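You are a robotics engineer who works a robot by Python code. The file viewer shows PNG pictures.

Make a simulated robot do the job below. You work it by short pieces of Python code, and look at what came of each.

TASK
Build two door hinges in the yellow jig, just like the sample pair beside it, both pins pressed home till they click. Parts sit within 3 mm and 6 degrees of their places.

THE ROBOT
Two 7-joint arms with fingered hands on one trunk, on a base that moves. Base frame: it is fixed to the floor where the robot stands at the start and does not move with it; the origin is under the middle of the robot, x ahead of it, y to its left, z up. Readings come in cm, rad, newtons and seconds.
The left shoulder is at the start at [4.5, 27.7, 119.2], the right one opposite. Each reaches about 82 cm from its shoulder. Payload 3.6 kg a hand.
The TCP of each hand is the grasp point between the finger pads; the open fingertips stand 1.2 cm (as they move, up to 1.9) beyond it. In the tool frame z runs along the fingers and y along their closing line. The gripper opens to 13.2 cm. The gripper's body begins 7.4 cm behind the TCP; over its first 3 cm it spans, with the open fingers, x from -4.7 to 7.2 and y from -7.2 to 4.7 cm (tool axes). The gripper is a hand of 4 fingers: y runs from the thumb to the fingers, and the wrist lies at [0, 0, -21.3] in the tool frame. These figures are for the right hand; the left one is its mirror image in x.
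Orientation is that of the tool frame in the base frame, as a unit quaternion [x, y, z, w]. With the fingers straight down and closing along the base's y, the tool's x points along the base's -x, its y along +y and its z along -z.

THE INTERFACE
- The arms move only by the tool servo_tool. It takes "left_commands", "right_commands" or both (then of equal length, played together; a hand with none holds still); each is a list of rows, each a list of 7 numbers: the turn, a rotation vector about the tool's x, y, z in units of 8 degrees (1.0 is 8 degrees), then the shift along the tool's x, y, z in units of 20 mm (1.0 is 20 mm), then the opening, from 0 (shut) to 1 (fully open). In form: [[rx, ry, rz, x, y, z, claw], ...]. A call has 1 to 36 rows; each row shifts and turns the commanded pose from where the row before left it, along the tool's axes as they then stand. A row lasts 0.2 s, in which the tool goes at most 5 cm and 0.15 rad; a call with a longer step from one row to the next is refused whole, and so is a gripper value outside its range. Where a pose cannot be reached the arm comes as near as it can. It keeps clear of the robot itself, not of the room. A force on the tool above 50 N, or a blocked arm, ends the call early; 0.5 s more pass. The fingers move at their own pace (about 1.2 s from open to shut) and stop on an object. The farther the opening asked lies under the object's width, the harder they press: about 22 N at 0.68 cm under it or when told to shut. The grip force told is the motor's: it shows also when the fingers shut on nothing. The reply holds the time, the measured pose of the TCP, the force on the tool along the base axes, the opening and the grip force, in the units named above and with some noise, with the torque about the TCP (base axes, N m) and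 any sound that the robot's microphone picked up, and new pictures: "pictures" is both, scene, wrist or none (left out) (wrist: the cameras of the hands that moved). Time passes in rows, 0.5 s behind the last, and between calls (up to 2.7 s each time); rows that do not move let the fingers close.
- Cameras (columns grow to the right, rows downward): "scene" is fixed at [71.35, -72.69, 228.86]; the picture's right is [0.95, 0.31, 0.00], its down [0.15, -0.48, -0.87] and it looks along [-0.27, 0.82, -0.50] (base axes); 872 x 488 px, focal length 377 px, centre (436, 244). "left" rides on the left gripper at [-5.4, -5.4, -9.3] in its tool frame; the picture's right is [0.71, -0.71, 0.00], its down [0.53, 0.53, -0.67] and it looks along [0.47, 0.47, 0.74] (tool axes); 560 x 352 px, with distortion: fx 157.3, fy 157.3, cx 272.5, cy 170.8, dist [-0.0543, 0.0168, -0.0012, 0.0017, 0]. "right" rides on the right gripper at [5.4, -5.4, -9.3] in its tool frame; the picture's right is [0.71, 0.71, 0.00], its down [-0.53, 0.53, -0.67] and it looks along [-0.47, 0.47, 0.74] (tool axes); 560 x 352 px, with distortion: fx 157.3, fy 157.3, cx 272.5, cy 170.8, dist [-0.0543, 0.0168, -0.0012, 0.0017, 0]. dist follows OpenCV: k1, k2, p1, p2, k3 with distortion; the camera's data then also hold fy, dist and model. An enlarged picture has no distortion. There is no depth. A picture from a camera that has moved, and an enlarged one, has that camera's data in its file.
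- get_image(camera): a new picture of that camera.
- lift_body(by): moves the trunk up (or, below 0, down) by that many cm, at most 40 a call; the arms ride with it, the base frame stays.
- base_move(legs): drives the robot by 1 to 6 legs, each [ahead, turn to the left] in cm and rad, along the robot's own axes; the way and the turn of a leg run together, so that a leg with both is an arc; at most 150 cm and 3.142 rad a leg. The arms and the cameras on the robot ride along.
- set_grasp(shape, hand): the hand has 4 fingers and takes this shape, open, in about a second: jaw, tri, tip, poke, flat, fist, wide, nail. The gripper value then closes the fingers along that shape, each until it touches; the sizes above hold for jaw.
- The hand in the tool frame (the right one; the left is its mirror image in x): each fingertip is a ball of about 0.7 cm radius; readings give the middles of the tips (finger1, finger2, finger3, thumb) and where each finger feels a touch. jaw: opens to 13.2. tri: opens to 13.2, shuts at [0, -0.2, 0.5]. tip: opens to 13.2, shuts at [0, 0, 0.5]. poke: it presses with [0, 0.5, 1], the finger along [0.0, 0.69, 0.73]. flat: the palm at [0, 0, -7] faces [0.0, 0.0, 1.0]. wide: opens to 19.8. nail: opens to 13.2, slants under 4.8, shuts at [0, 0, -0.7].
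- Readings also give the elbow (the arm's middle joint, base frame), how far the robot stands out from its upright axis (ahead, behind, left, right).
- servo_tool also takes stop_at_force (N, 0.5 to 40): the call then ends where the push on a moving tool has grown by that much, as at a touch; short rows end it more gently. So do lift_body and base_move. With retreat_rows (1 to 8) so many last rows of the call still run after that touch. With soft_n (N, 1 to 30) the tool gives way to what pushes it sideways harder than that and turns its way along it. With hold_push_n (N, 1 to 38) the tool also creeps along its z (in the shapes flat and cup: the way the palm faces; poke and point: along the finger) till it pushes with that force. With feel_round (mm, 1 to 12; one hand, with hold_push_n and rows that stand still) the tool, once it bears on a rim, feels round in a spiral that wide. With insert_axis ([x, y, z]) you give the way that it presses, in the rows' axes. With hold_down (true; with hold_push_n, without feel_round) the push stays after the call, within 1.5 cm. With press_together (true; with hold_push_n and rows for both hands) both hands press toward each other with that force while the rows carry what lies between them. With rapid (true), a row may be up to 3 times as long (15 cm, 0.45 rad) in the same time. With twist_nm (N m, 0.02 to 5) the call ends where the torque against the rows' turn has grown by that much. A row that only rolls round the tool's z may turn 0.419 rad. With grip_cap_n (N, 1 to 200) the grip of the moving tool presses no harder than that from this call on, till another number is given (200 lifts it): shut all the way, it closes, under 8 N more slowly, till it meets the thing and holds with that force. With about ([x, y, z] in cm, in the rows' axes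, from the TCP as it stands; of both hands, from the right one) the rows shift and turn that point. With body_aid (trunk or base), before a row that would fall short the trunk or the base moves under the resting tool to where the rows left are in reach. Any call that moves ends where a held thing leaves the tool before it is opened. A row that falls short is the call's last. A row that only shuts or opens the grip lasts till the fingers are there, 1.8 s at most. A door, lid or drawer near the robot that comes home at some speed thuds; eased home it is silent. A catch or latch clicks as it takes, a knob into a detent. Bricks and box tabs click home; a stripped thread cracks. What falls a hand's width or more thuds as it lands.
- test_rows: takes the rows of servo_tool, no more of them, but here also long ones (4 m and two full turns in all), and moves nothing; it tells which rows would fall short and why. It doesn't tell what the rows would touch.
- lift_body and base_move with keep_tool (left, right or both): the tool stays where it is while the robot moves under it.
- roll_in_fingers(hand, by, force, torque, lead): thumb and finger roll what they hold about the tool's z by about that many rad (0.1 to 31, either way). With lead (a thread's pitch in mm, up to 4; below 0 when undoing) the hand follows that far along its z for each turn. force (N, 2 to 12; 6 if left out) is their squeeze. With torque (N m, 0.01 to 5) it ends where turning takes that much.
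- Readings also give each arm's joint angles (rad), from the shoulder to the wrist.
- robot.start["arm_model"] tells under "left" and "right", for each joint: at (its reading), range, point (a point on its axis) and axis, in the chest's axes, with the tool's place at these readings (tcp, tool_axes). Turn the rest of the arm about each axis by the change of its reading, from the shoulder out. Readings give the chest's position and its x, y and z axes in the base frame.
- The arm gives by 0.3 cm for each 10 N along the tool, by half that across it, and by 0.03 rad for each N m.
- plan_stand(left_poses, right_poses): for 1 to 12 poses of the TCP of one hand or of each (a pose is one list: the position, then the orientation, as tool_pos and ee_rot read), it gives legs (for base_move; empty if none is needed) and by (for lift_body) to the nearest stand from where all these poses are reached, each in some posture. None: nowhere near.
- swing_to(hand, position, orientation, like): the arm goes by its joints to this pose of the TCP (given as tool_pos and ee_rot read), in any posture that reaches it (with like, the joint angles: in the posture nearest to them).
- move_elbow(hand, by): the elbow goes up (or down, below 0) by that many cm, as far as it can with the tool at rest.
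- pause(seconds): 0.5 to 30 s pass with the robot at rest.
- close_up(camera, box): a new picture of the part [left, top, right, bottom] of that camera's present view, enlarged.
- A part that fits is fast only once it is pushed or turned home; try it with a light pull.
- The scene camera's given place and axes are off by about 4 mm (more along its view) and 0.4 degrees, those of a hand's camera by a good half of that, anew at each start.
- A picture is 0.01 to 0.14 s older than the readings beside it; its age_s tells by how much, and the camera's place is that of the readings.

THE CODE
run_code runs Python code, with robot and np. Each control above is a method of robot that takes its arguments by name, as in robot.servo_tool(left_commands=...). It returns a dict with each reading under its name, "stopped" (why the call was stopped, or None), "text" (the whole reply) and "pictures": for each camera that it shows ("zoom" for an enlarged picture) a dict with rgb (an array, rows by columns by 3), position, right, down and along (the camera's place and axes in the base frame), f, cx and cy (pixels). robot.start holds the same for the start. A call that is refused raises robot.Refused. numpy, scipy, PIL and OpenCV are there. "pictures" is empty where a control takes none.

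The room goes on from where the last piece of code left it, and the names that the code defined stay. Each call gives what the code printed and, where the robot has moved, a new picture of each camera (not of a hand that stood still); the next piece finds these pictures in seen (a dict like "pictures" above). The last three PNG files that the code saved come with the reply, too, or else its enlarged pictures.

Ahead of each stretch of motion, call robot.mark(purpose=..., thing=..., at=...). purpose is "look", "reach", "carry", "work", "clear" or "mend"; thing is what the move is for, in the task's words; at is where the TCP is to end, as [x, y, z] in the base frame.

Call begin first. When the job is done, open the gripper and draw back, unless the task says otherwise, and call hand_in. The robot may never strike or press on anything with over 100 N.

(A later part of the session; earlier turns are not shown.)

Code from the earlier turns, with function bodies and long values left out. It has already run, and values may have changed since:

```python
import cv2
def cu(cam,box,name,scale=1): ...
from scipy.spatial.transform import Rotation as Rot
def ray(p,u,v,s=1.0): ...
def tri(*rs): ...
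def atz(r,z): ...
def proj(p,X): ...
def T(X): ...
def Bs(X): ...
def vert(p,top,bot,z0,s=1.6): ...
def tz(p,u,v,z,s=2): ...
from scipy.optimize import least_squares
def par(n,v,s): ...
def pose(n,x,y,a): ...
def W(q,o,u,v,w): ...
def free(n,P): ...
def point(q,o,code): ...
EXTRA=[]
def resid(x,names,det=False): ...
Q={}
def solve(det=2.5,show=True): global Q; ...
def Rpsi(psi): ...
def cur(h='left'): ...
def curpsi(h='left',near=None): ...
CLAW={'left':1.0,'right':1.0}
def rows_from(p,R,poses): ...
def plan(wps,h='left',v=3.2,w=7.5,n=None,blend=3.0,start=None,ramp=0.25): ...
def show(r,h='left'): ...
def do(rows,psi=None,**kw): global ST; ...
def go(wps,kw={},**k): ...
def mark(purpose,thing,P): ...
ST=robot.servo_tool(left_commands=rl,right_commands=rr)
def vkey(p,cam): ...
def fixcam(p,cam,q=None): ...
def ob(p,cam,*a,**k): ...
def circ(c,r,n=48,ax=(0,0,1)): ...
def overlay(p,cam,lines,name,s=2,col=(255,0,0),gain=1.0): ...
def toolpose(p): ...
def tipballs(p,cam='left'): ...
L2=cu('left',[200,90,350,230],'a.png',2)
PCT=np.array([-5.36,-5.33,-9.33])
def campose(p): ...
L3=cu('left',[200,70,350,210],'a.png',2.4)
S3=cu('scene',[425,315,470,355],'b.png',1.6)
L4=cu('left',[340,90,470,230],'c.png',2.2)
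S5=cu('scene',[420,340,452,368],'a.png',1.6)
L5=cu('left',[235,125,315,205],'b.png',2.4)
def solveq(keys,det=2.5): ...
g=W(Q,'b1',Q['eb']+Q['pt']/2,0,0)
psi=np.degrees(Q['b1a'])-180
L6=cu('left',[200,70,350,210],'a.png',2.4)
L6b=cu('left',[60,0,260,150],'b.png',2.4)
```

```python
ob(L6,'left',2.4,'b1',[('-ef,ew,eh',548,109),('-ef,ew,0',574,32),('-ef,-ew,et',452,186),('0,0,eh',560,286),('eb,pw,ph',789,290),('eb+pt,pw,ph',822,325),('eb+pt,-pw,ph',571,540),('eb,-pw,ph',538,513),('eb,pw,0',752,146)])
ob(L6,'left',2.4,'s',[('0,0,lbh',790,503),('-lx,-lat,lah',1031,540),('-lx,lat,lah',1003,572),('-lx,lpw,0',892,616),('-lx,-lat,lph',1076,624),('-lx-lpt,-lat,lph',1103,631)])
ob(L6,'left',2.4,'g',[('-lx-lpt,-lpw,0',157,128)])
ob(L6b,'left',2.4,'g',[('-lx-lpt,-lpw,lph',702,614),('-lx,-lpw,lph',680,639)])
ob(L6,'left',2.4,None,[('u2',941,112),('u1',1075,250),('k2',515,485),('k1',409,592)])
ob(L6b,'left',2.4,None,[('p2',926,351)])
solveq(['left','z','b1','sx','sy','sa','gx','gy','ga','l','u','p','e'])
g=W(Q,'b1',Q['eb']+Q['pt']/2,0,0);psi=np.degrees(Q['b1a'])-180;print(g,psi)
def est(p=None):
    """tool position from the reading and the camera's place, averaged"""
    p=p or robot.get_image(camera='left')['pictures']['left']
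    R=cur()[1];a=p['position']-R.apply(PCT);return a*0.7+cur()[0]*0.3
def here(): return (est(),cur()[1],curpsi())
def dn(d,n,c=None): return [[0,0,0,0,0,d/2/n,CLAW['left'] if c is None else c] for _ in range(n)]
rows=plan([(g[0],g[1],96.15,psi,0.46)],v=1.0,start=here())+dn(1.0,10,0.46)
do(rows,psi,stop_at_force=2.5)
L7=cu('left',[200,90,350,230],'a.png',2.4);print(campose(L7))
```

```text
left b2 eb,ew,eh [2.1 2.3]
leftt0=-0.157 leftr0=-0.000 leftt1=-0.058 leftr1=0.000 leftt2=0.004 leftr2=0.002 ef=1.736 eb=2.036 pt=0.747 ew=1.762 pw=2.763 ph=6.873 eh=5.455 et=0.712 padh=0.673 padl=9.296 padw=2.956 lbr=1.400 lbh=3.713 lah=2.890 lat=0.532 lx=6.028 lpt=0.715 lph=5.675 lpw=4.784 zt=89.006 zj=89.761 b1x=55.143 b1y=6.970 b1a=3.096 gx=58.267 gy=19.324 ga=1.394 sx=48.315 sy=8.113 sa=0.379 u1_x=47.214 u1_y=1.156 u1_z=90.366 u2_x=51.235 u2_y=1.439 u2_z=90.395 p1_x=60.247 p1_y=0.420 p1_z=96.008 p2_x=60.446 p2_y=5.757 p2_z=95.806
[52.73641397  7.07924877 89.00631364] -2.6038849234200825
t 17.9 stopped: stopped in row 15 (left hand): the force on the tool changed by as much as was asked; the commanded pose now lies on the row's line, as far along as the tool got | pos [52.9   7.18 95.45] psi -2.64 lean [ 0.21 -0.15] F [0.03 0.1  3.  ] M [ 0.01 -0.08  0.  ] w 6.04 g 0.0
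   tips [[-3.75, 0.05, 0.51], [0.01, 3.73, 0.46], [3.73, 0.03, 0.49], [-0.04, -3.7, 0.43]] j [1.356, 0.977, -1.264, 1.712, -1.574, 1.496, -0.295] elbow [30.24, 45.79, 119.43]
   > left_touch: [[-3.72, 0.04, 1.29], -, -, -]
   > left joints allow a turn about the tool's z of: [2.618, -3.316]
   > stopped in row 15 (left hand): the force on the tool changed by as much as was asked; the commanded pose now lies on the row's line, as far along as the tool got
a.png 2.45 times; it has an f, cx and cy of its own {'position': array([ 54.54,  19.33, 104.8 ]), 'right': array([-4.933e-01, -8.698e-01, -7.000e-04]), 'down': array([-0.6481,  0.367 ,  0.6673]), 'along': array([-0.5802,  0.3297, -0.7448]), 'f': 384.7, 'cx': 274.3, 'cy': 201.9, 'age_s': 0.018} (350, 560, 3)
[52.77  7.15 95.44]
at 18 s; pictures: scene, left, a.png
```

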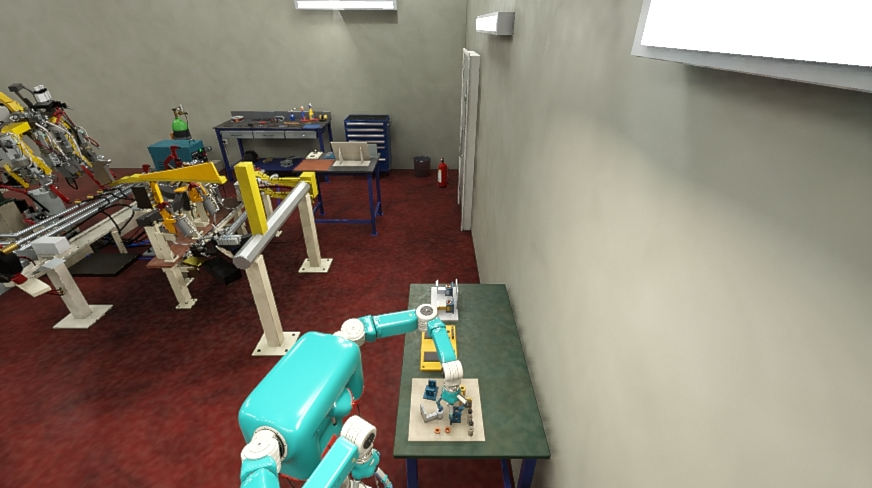

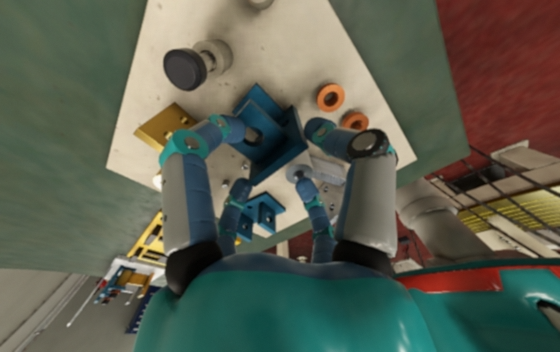

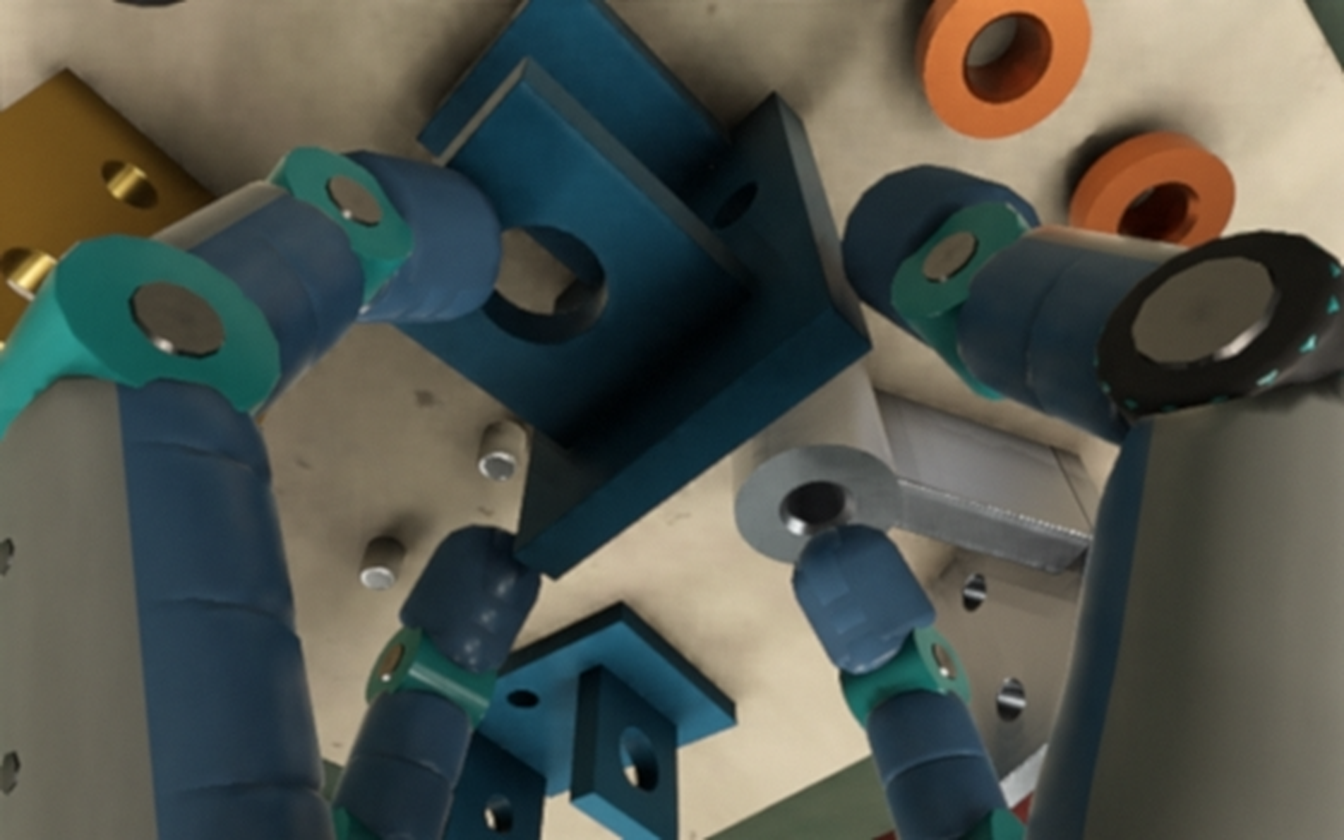

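```python
EXTRA.append(lambda q:(q['zt']+q['eh']-94.2)/0.05)
ob(L7,'left',2.4,'b1',[('-ef,ew,eh',524,77),('-ef,-ew,et',416,137),('0,0,eh',544,284),('eb,pw,ph',833,305),('eb+pt,pw,ph',873,346),('eb+pt,-pw,ph',555,580),('eb,-pw,ph',514,551),('eb,pw,0',776,91)])
ob(L7,'left',2.4,None,[('u2',1007,58),('k2',497,466),('k1',378,577)])
solveq(['left','z','b1','j'])
g=W(Q,'b1',Q['eb']+Q['pt']/2,0,0);print(g)
rows=plan([(g[0],g[1],95.6,psi,0.46)],n=1,start=here())+[[0,0,0,0,0,0,0.0]]
do(rows,psi)
L8=cu('left',[200,90,350,230],'a.png',2.4);print(campose(L8))
mark('carry','hinge bracket (upright one)',(52.8+1.9,54.5,96.3))
do(dn(-0.6,2)+dn(0,5),psi)
L9=cu('left',[200,90,350,230],'b.png',2.4);print(campose(L9))
```

```text
left b2 eb,ew,eh [2.1 2.3]
leftt0=-0.164 leftr0=0.000 leftt1=-0.217 leftr1=0.000 leftt2=0.160 leftr2=0.002 zt=88.763 zj=89.517 jx=50.335 jy=39.617 ja=-0.010 b1x=55.150 b1y=6.963 b1a=3.095
[52.74573129  7.07380127 88.76322015]
t 18.9 stopped: None | pos [52.78  7.09 95.6 ] psi -2.53 lean [ 0.09 -0.13] F [-0.57 -0.45  0.3 ] M [-0.01 -0.05  0.02] w 4.97 g 0.0
   tips [[-2.62, -0.12, 0.6], [0.01, 3.39, 0.6], [2.61, -0.01, 0.56], [0.02, -3.41, 0.47]] j [1.358, 0.976, -1.262, 1.71, -1.569, 1.499, -0.295] elbow [30.15, 45.87, 119.1]
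   > left_touch: [-, [-0.06, 2.79, 0.67], -, [0.01, -2.77, 0.52]]
   > left joints allow a turn about the tool's z of: [2.618, -3.316]
a.png 2.45 times; it has an f, cx and cy of its own {'position': array([ 54.66,  19.28, 104.9 ]), 'right': array([-0.495 , -0.8689,  0.002 ]), 'down': array([-0.645 ,  0.369 ,  0.6691]), 'along': array([-0.5822,  0.33  , -0.7431]), 'f': 384.7, 'cx': 274.3, 'cy': 201.9, 'age_s': 0.041} (350, 560, 3)
[52.84  7.06 95.55]
t 20.6 stopped: None | pos [52.76  7.08 96.22] psi -2.53 lean [ 0.07 -0.25] F [1.39 0.71 0.1 ] M [-0.08  0.01 -0.01] w 3.69 g 15.5
   tips [[-0.78, 0.01, 0.49], [0.04, 3.13, 0.48], [0.65, -0.06, 0.36], [0.04, -3.19, 0.38]] j [1.367, 0.979, -1.257, 1.712, -1.56, 1.508, -0.295] elbow [30.02, 45.91, 119.42]
   > left_mean force: [0.39, 0.68, -0.29]
   > left_touch: [[-0.4, 0.01, 0.51], [0.0, 2.8, 0.51], [0.39, 0.03, 0.47], [0.0, -2.82, 0.56]]
   > right_mean force: [-0.04, 0.23, -0.07]
   > left joints allow a turn about the tool's z of: [2.618, -3.316]
b.png 2.45 times; it has an f, cx and cy of its own {'position': array([ 54.57,  19.27, 105.53]), 'right': array([-0.4942, -0.8694,  0.0019]), 'down': array([-0.646 ,  0.3687,  0.6683]), 'along': array([-0.5817,  0.329 , -0.7438]), 'f': 384.7, 'cx': 274.3, 'cy': 201.9, 'age_s': 0.025} (350, 560, 3)
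[52.74  7.06 96.17]
at 21 s; pictures: scene, left, a.png, b.png
```

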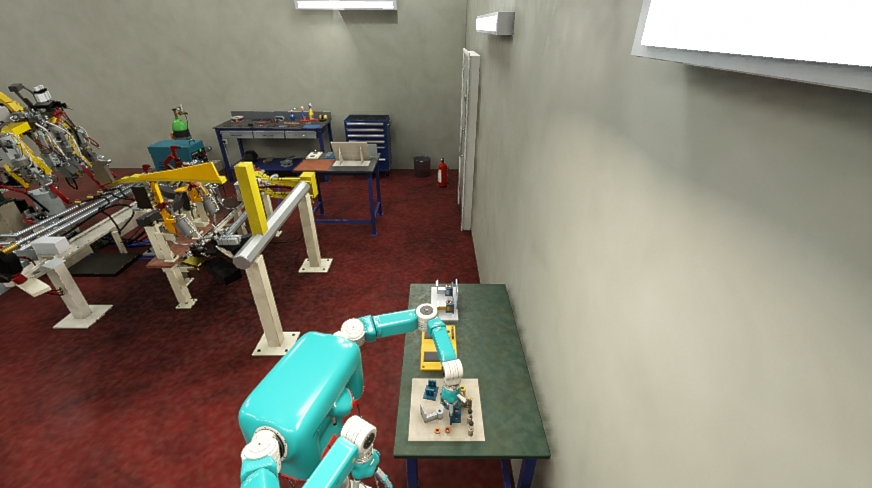

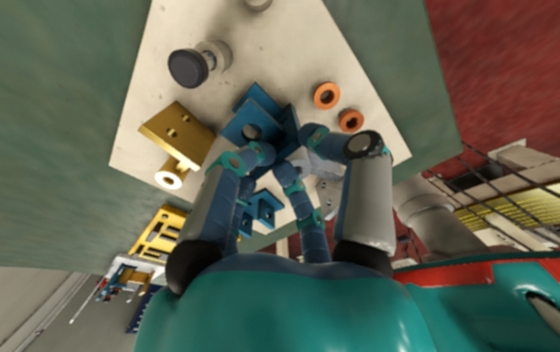

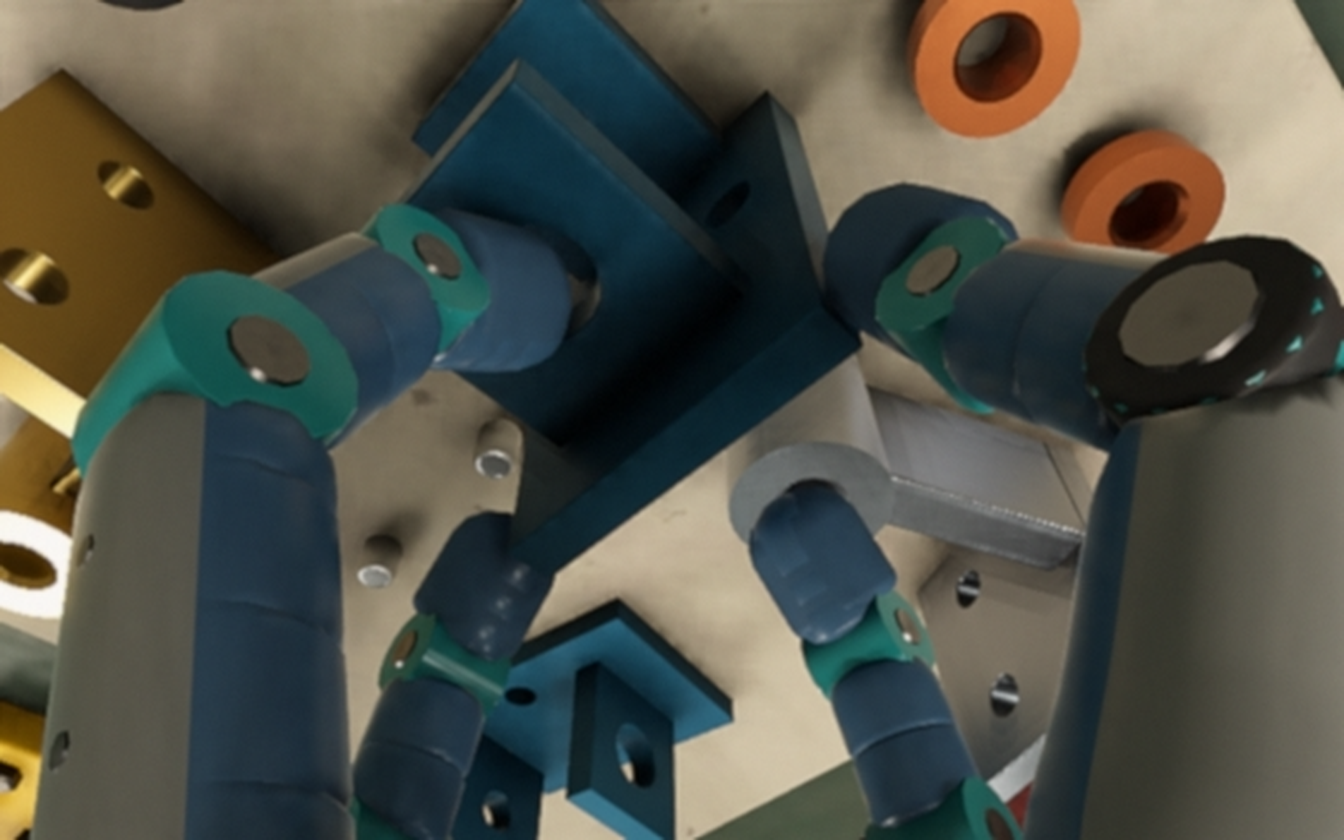

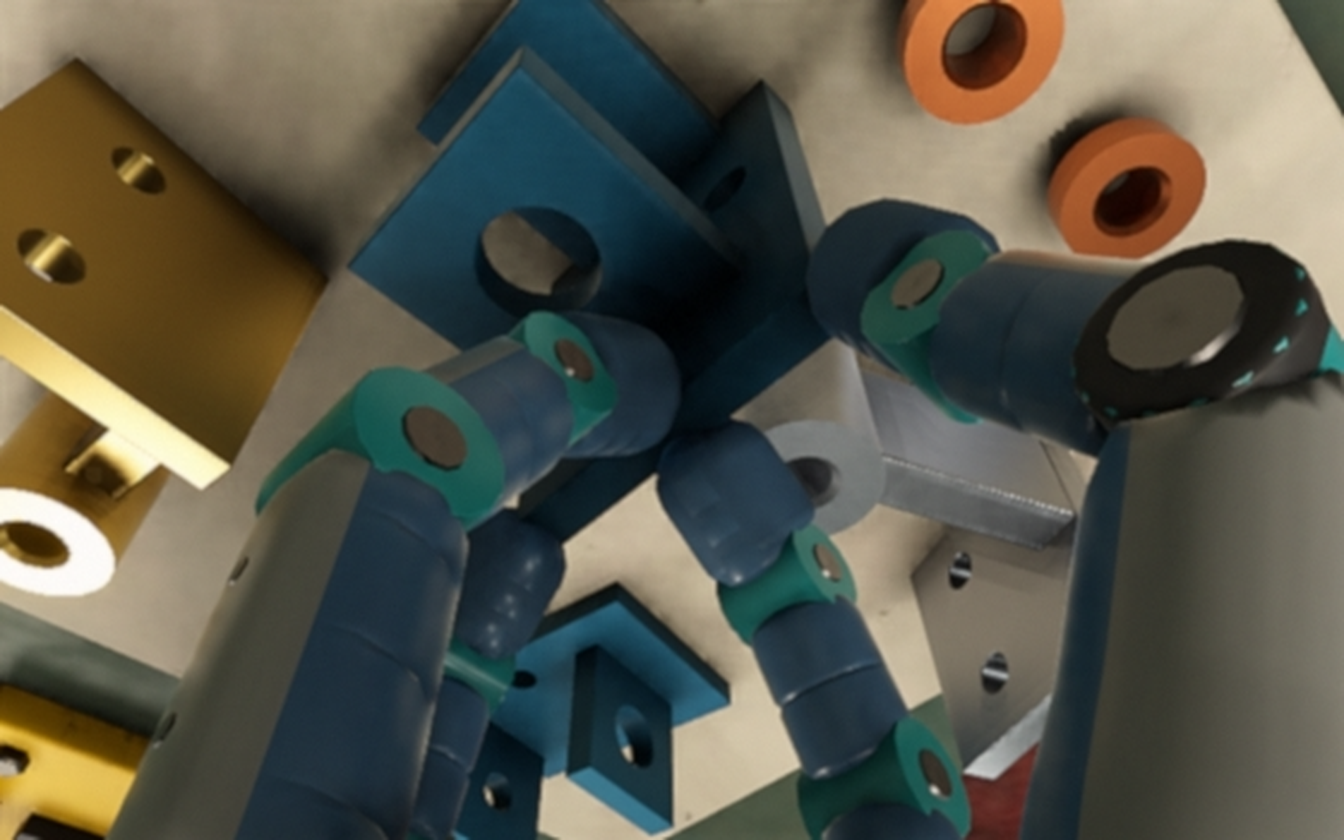

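```python
def fit6(p,lst,x0,s=2.4,cam='left',tilt=0.2,extra=None):
    pp=fixcam(p,cam);M=np.array([eval(e,{},dict(Q)) for e,u,v in lst],float);uv=np.array([(u,v) for e,u,v in lst])/s
    def pts(x,M): return Rot.from_rotvec([x[3],x[4],0]).apply(Rot.from_euler('z',x[5]).apply(M))+x[:3]
    def f(x):
        r=list(((proj(pp,Bs(pts(x,M)))-uv)*s/2).ravel())+[x[3]/tilt,x[4]/tilt]
        if extra: r+=extra(x)
        return r
    r=least_squares(f,[*x0[:3],0,0,x0[3]]);sd=np.sqrt(np.diag(np.linalg.inv(r.jac.T@r.jac)))
    print('origin',np.round(r.x[:3],3),'rx,ry,yaw',np.round(np.degrees(r.x[3:]),2),'sd',np.round(sd[:3],2),np.round(np.degrees(sd[3:]),2),'res px',np.round(np.abs(r.fun[:2*len(M)]).max()*2,1))
    return r.x,(lambda M_: pts(r.x,np.array(M_,float)))
b0=[Q['b1x'],Q['b1y'],Q['zt'],Q['b1a']];print(b0)
fit6(L8,[('-ef,ew,eh',516,79),('-ef,-ew,et',411,138),('eb,pw,ph',824,305),('eb+pt,pw,ph',862,346),('eb+pt,-pw,ph',549,578),('eb,pw,0',768,90)],b0)
x,_=fit6(L9,[('-ef,ew,eh',522,66),('-ef,-ew,eh',349,266),('0,0,eh',539,261),('eb,pw,0',763,81),('-ef,-ew,et',416,127)],b0)
overlay(L9,'left',[],'a.png',2.4,gain=2.0)
S9=cu('scene',[440,390,475,430],'b.png',1.6)
```

```text
[np.float64(55.15046177661672), np.float64(6.962706627505219), np.float64(88.76322015211177), np.float64(3.0954271045563315)]
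origin [55.241  6.994 88.817] rx,ry,yaw [1.0000e-01 1.7000e-01 1.7719e+02] sd [0.02 0.03 0.04] [0.23 0.26 0.24] res px 1.6
origin [55.161  7.043 88.869] rx,ry,yaw [  0.25  -0.2  177.19] sd [0.03 0.04 0.08] [0.32 0.28 0.33] res px 2.5
b.png 12.20 times; it has an f, cx and cy of its own {'position': array([ 71.35, -72.69, 228.86]), 'right': array([0.9514, 0.3078, 0.    ]), 'down': array([ 0.1541, -0.4762, -0.8657]), 'along': array([-0.2665,  0.8237, -0.5005]), 'f': 4596.0, 'cx': 173.7, 'cy': -1781.2, 'age_s': 0.018} (488, 872, 3)
at 21 s; pictures: a.png, b.png
```

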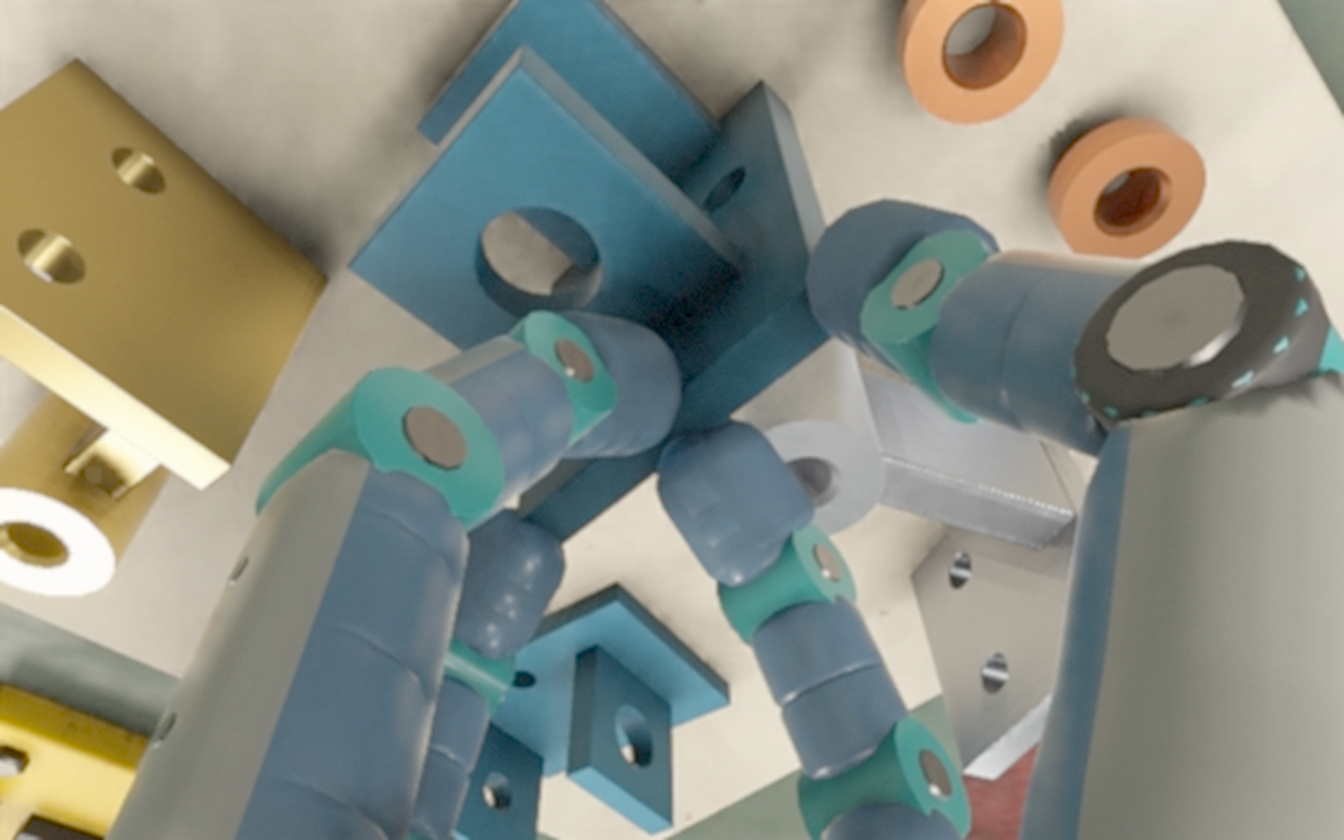

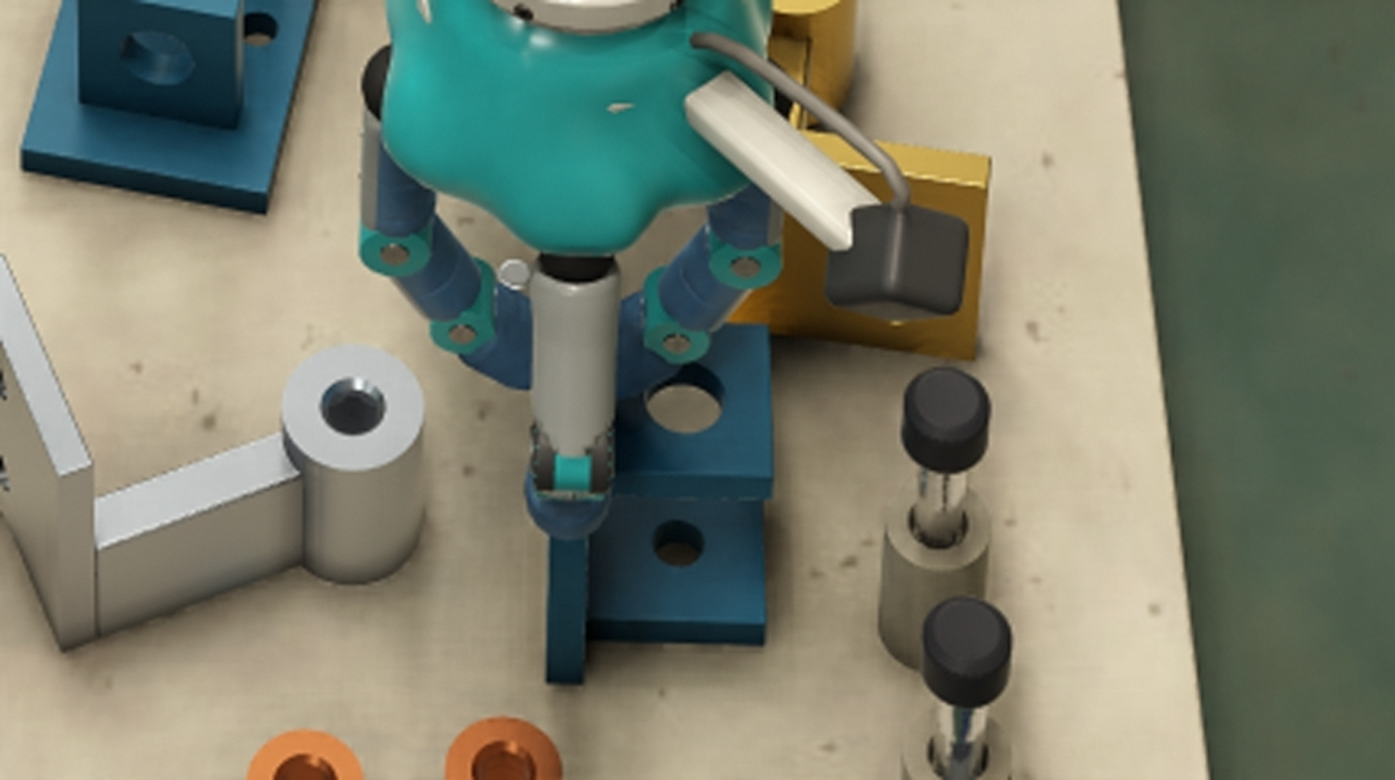

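```python
mark('mend','hinge bracket (upright one)',(g[0],g[1],95.57))
st=here();CLAW['left']=0.46
rows=[[0,0,0,0,0,0,0.46]]+plan([(g[0]+0.02,g[1]+0.02,95.57,psi,0.46)],n=2,start=st)+dn(0,1,0.0)+dn(0,6,0.0)
do(rows,psi)
L10=cu('left',[200,90,350,230],'a.png',2.4);print(campose(L10))
overlay(L10,'left',[],'a.png',2.4,gain=1.8)
```

```text
t 24.4 stopped: None | pos [52.74  7.21 95.48] psi -2.53 lean [0.08 0.45] F [ 0.1  -0.35  0.6 ] M [-0.02 -0.03  0.  ] w 3.81 g 0.0
   tips [[-0.98, -0.05, 0.58], [0.04, 3.46, 0.47], [0.91, 0.0, 0.66], [-0.03, -3.52, 0.61]] j [1.36, 0.972, -1.264, 1.707, -1.571, 1.506, -0.293] elbow [30.34, 45.43, 119.23]
   > left_mean force: [0.31, -0.41, 0.37]
   > left_touch: [[-0.81, -0.13, 1.11], -, [0.31, 0.01, 0.6], -]
   > right_mean force: [0.0, 0.24, 0.19]
   > left joints allow a turn about the tool's z of: [2.618, -3.316]
a.png 2.45 times; it has an f, cx and cy of its own {'position': array([ 54.61,  19.26, 104.86]), 'right': array([-0.4949, -0.869 , -0.004 ]), 'down': array([-0.645 ,  0.3642,  0.6718]), 'along': array([-0.5823,  0.3351, -0.7408]), 'f': 384.7, 'cx': 274.3, 'cy': 201.9, 'age_s': 0.043} (350, 560, 3)
[52.78  7.15 95.57]
at 24 s; pictures: scene, left, a.png
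```

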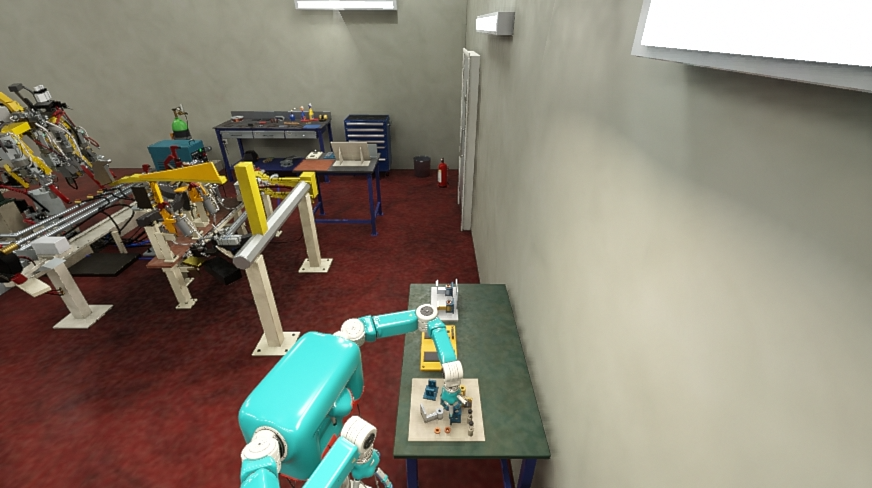

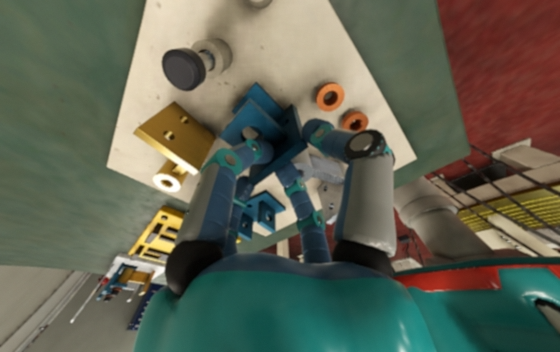

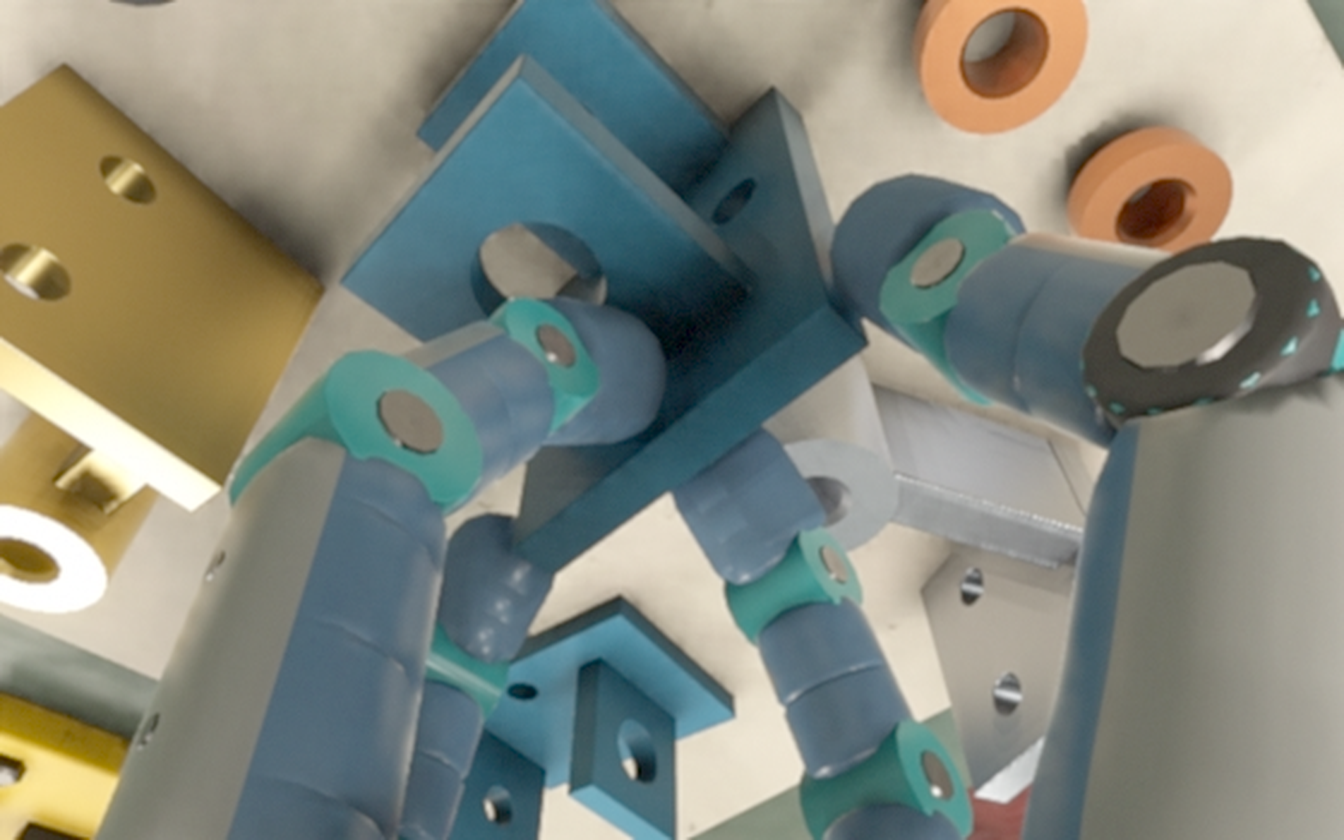

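```python
do(dn(0,4,0.0),psi)
```

```text
t 25.3 stopped: None | pos [52.75  7.15 95.54] psi -2.53 lean [-0.05  0.36] F [ 0.48 -1.1   0.  ] M [-0.06  0.02 -0.03] w 3.7 g 22.0
   tips [[-0.85, -0.06, 0.48], [-0.01, 2.93, 0.42], [0.69, -0.01, 0.49], [-0.03, -3.26, 0.38]] j [1.36, 0.972, -1.265, 1.707, -1.571, 1.504, -0.295] elbow [30.25, 45.83, 118.78]
   > left_mean force: [0.55, -0.72, 0.93]
   > left_touch: [[-0.44, 0.03, 0.52], [0.06, 2.71, 0.39], [0.4, 0.01, 0.43], [-0.05, -2.88, 0.42]]
   > right_mean force: [-0.02, 0.02, -0.17]
   > left joints allow a turn about the tool's z of: [2.618, -3.316]
at 25 s; pictures: scene
```

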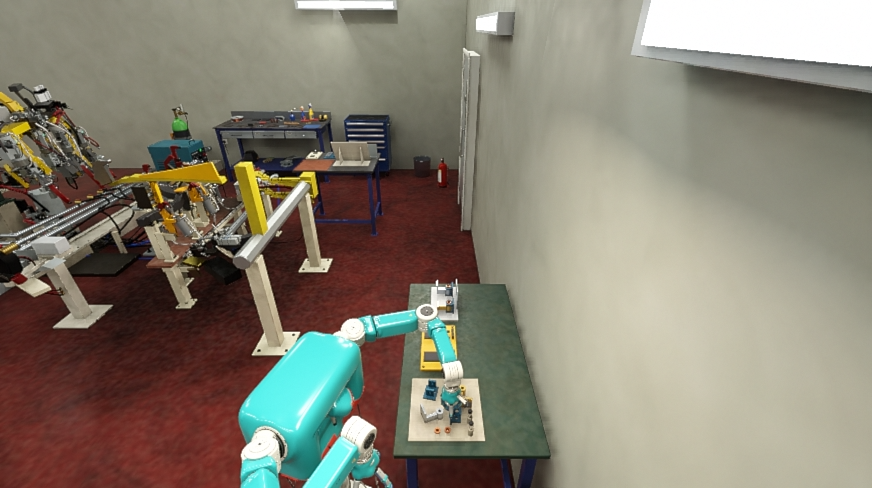

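```python
mark('carry','hinge bracket (upright one)',(54.5,54.5,96.3))
L11=cu('left',[200,90,350,230],'a.png',2.4);print(campose(L11));overlay(L11,'left',[],'a.png',2.4,gain=1.8)
do(dn(-0.6,2)+dn(0,5),psi)
L12=cu('left',[200,90,350,230],'b.png',2.4);print(campose(L12));overlay(L12,'left',[],'b.png',2.4,gain=1.8)
```

```text
a.png 2.45 times; it has an f, cx and cy of its own {'position': array([ 54.68,  19.31, 104.7 ]), 'right': array([-0.4945, -0.8691, -0.0023]), 'down': array([-0.6437,  0.3645,  0.673 ]), 'along': array([-0.5841,  0.3343, -0.7397]), 'f': 384.7, 'cx': 274.3, 'cy': 201.9, 'age_s': 0.026} (350, 560, 3)
[52.84  7.16 95.41]
t 26.8 stopped: None | pos [52.83  7.08 96.25] psi -2.53 lean [-0.05  0.36] F [-0.03 -0.1  -3.7 ] M [0.01 0.06 0.  ] w 3.73 g 22.7
   tips [[-0.85, -0.06, 0.48], [-0.01, 2.93, 0.42], [0.69, -0.01, 0.49], [-0.03, -3.26, 0.38]] j [1.37, 0.976, -1.258, 1.707, -1.56, 1.517, -0.295] elbow [30.21, 45.46, 119.3]
   > left_mean force: [-0.31, 0.07, -3.74]
   > left_touch: [[-0.4, -0.06, 0.49], [-0.01, 2.66, 0.41], [0.39, -0.02, 0.51], [-0.01, -2.96, 0.42]]
   > right_mean force: [-0.15, -0.28, -0.05]
   > left joints allow a turn about the tool's z of: [2.618, -3.316]
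b.png 2.45 times; it has an f, cx and cy of its own {'position': array([ 54.65,  19.34, 105.41]), 'right': array([-0.4943, -0.8693, -0.0013]), 'down': array([-0.6432,  0.3647,  0.6733]), 'along': array([-0.5848,  0.3336, -0.7393]), 'f': 384.7, 'cx': 274.3, 'cy': 201.9, 'age_s': 0.026} (350, 560, 3)
[52.82  7.2  96.12]
at 27 s; pictures: scene, left, a.png, b.png
```

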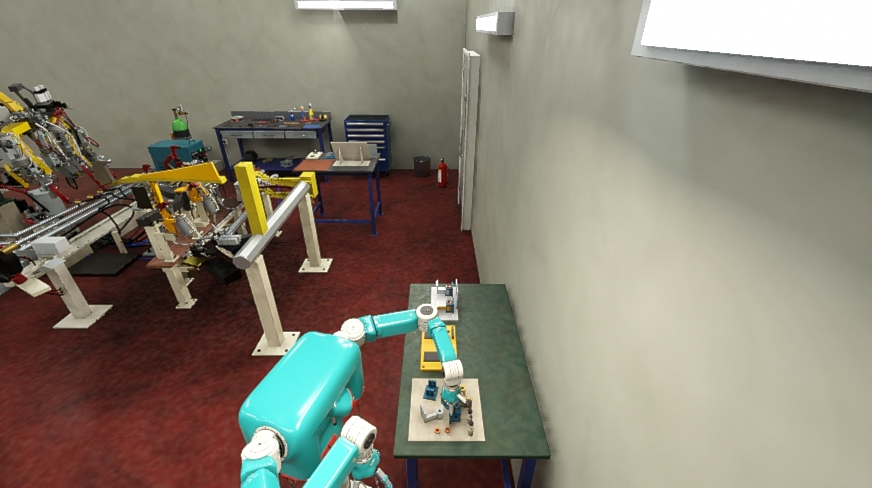

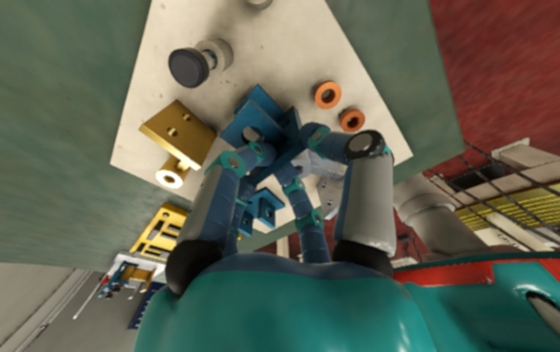

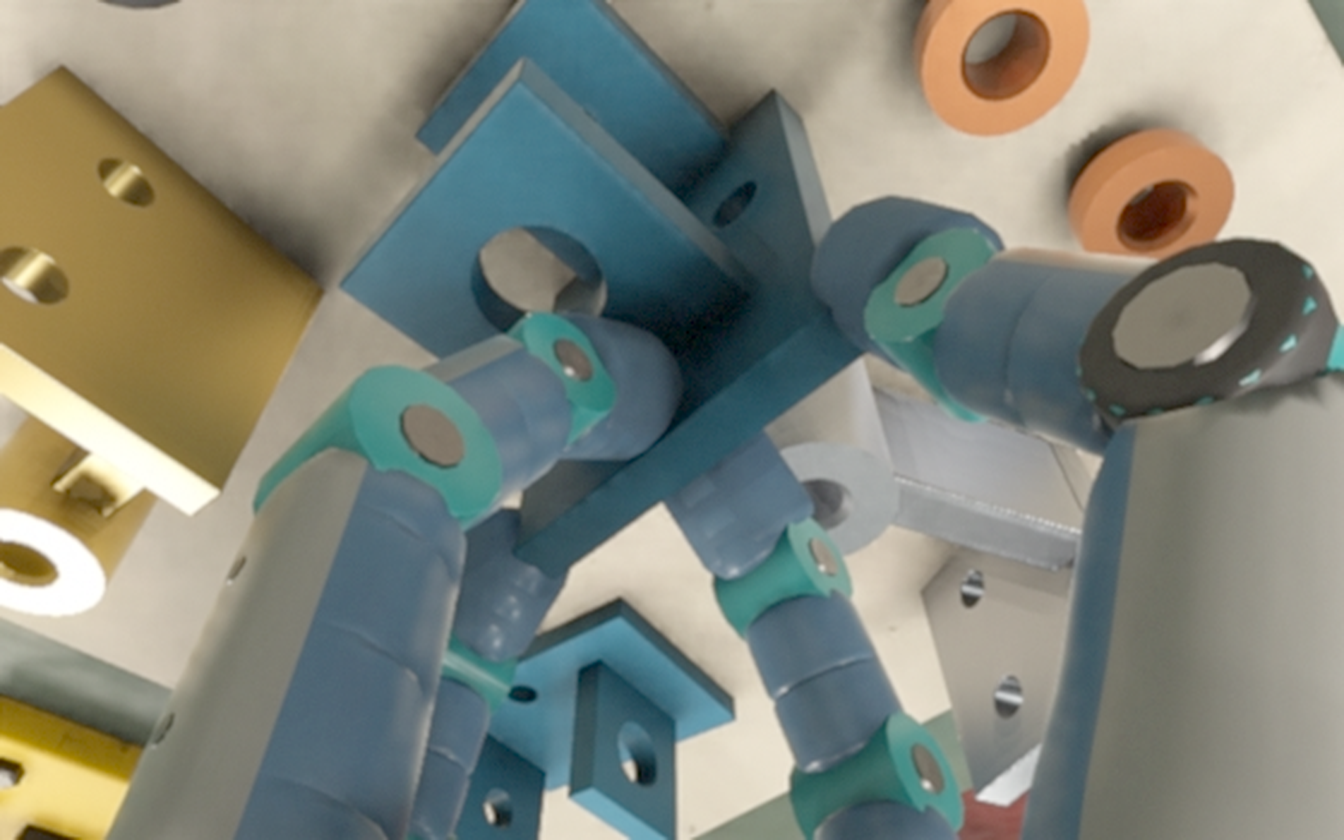

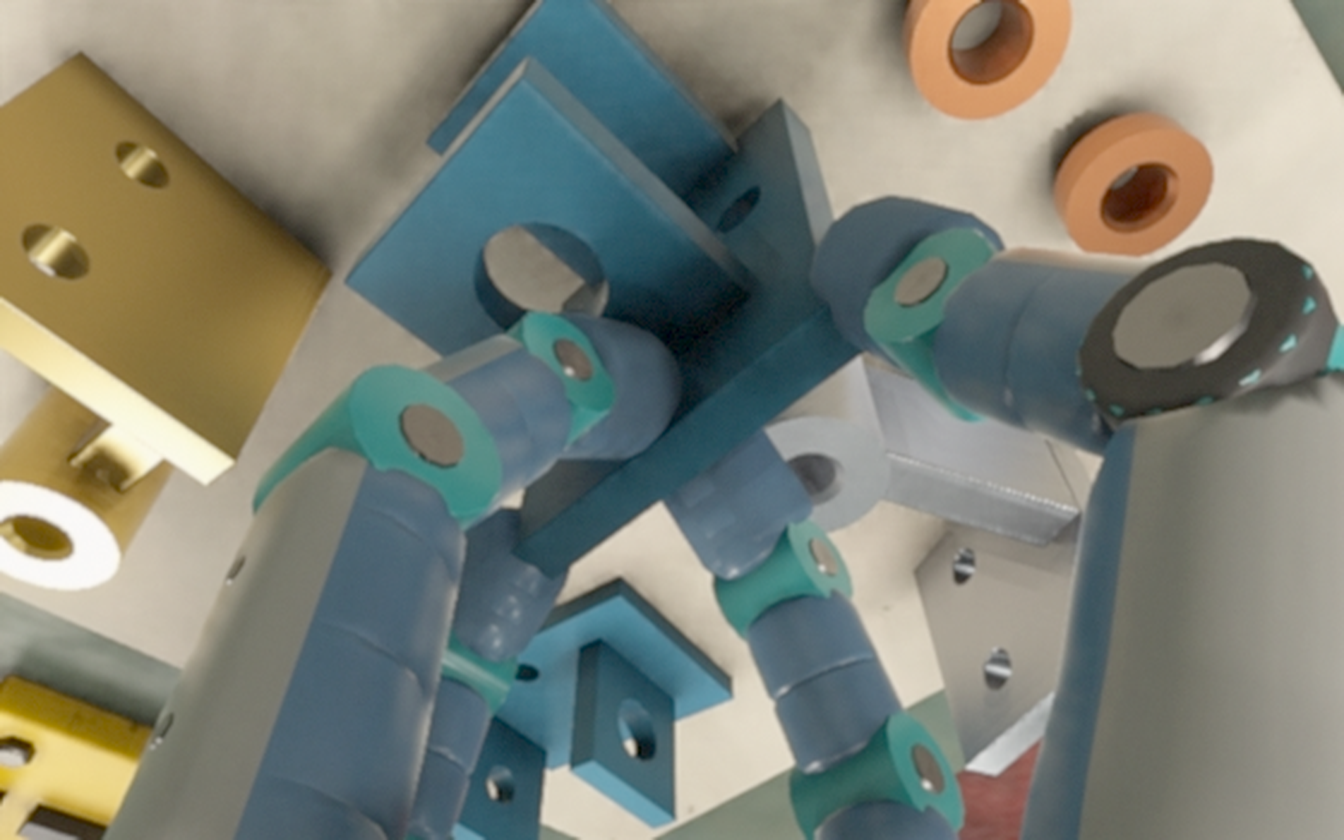

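```python
fit6(L11,[('-ef,ew,eh',522,78),('-ef,-ew,eh',341,286),('0,0,eh',540,284),('eb,pw,0',774,90),('-ef,-ew,et',415,134),('eb,-pw,ph',512,552)],b0)
fit6(L12,[('-ef,ew,eh',526,75),('-ef,-ew,eh',346,282),('0,0,eh',542,280),('eb,pw,0',781,99),('-ef,-ew,et',427,143),('eb,-pw,ph',513,551)],b0)
ST=robot.pause(seconds=2);show(ST)
L13=cu('left',[200,90,350,230],'b.png',2.4);print(campose(L13));overlay(L13,'left',[],'b.png',2.4,gain=1.8)
def track(pa,pb,pts,s=2.4,win=15):
    a=cv2.cvtColor(np.ascontiguousarray(pa['rgb']),cv2.COLOR_RGB2GRAY);b=cv2.cvtColor(np.ascontiguousarray(pb['rgb']),cv2.COLOR_RGB2GRAY)
    P=(np.array(pts,np.float32)/s).reshape(-1,1,2);n,st,_=cv2.calcOpticalFlowPyrLK(a,b,P,None,winSize=(win,win),maxLevel=1)
    return np.round((n-P)[:,0]*s,1)
print(track(L12,L13,[(526,75),(346,282),(781,99),(427,143),(513,551),(500,250)]))
```

```text
origin [55.245  7.005 88.739] rx,ry,yaw [ 6.0000e-02 -3.0000e-02  1.7696e+02] sd [0.03 0.03 0.05] [0.28 0.26 0.27] res px 2.2
origin [54.967  7.09  89.35 ] rx,ry,yaw [  0.62   2.22 177.37] sd [0.03 0.03 0.05] [0.29 0.27 0.27] res px 1.8
t 28.8 stopped: None | pos [52.85  7.09 96.24] psi -2.53 lean [-0.05  0.36] F [-0.15 -0.48 -3.9 ] M [-0.02  0.03 -0.03] w 3.73 g 21.9
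   tips [[-0.85, -0.06, 0.48], [-0.01, 2.93, 0.42], [0.69, -0.01, 0.49], [-0.03, -3.26, 0.38]] j [1.37, 0.976, -1.258, 1.707, -1.56, 1.517, -0.295] elbow [30.21, 45.46, 119.3]
   > left_mean force: [-0.03, -0.07, -3.79]
   > left_touch: [[-0.43, 0.0, 0.48], [-0.02, 2.71, 0.37], [0.38, 0.01, 0.48], [0.06, -2.92, 0.39]]
   > right_mean force: [-0.12, -0.08, -0.01]
b.png 2.45 times; it has an f, cx and cy of its own {'position': array([ 54.66,  19.35, 105.4 ]), 'right': array([-0.4942, -0.8693, -0.0014]), 'down': array([-0.6433,  0.3647,  0.6731]), 'along': array([-0.5847,  0.3335, -0.7395]), 'f': 384.7, 'cx': 274.3, 'cy': 201.9, 'age_s': 0.027} (350, 560, 3)
[52.83  7.2  96.11]
[[-0.  -0.1]
 [ 0.2 -0.1]
 [-0.4 -0.8]
 [-0.3  0. ]
 [-0.4 -0.6]
 [ 0.2 -0.2]]
at 29 s; pictures: scene, b.png
```

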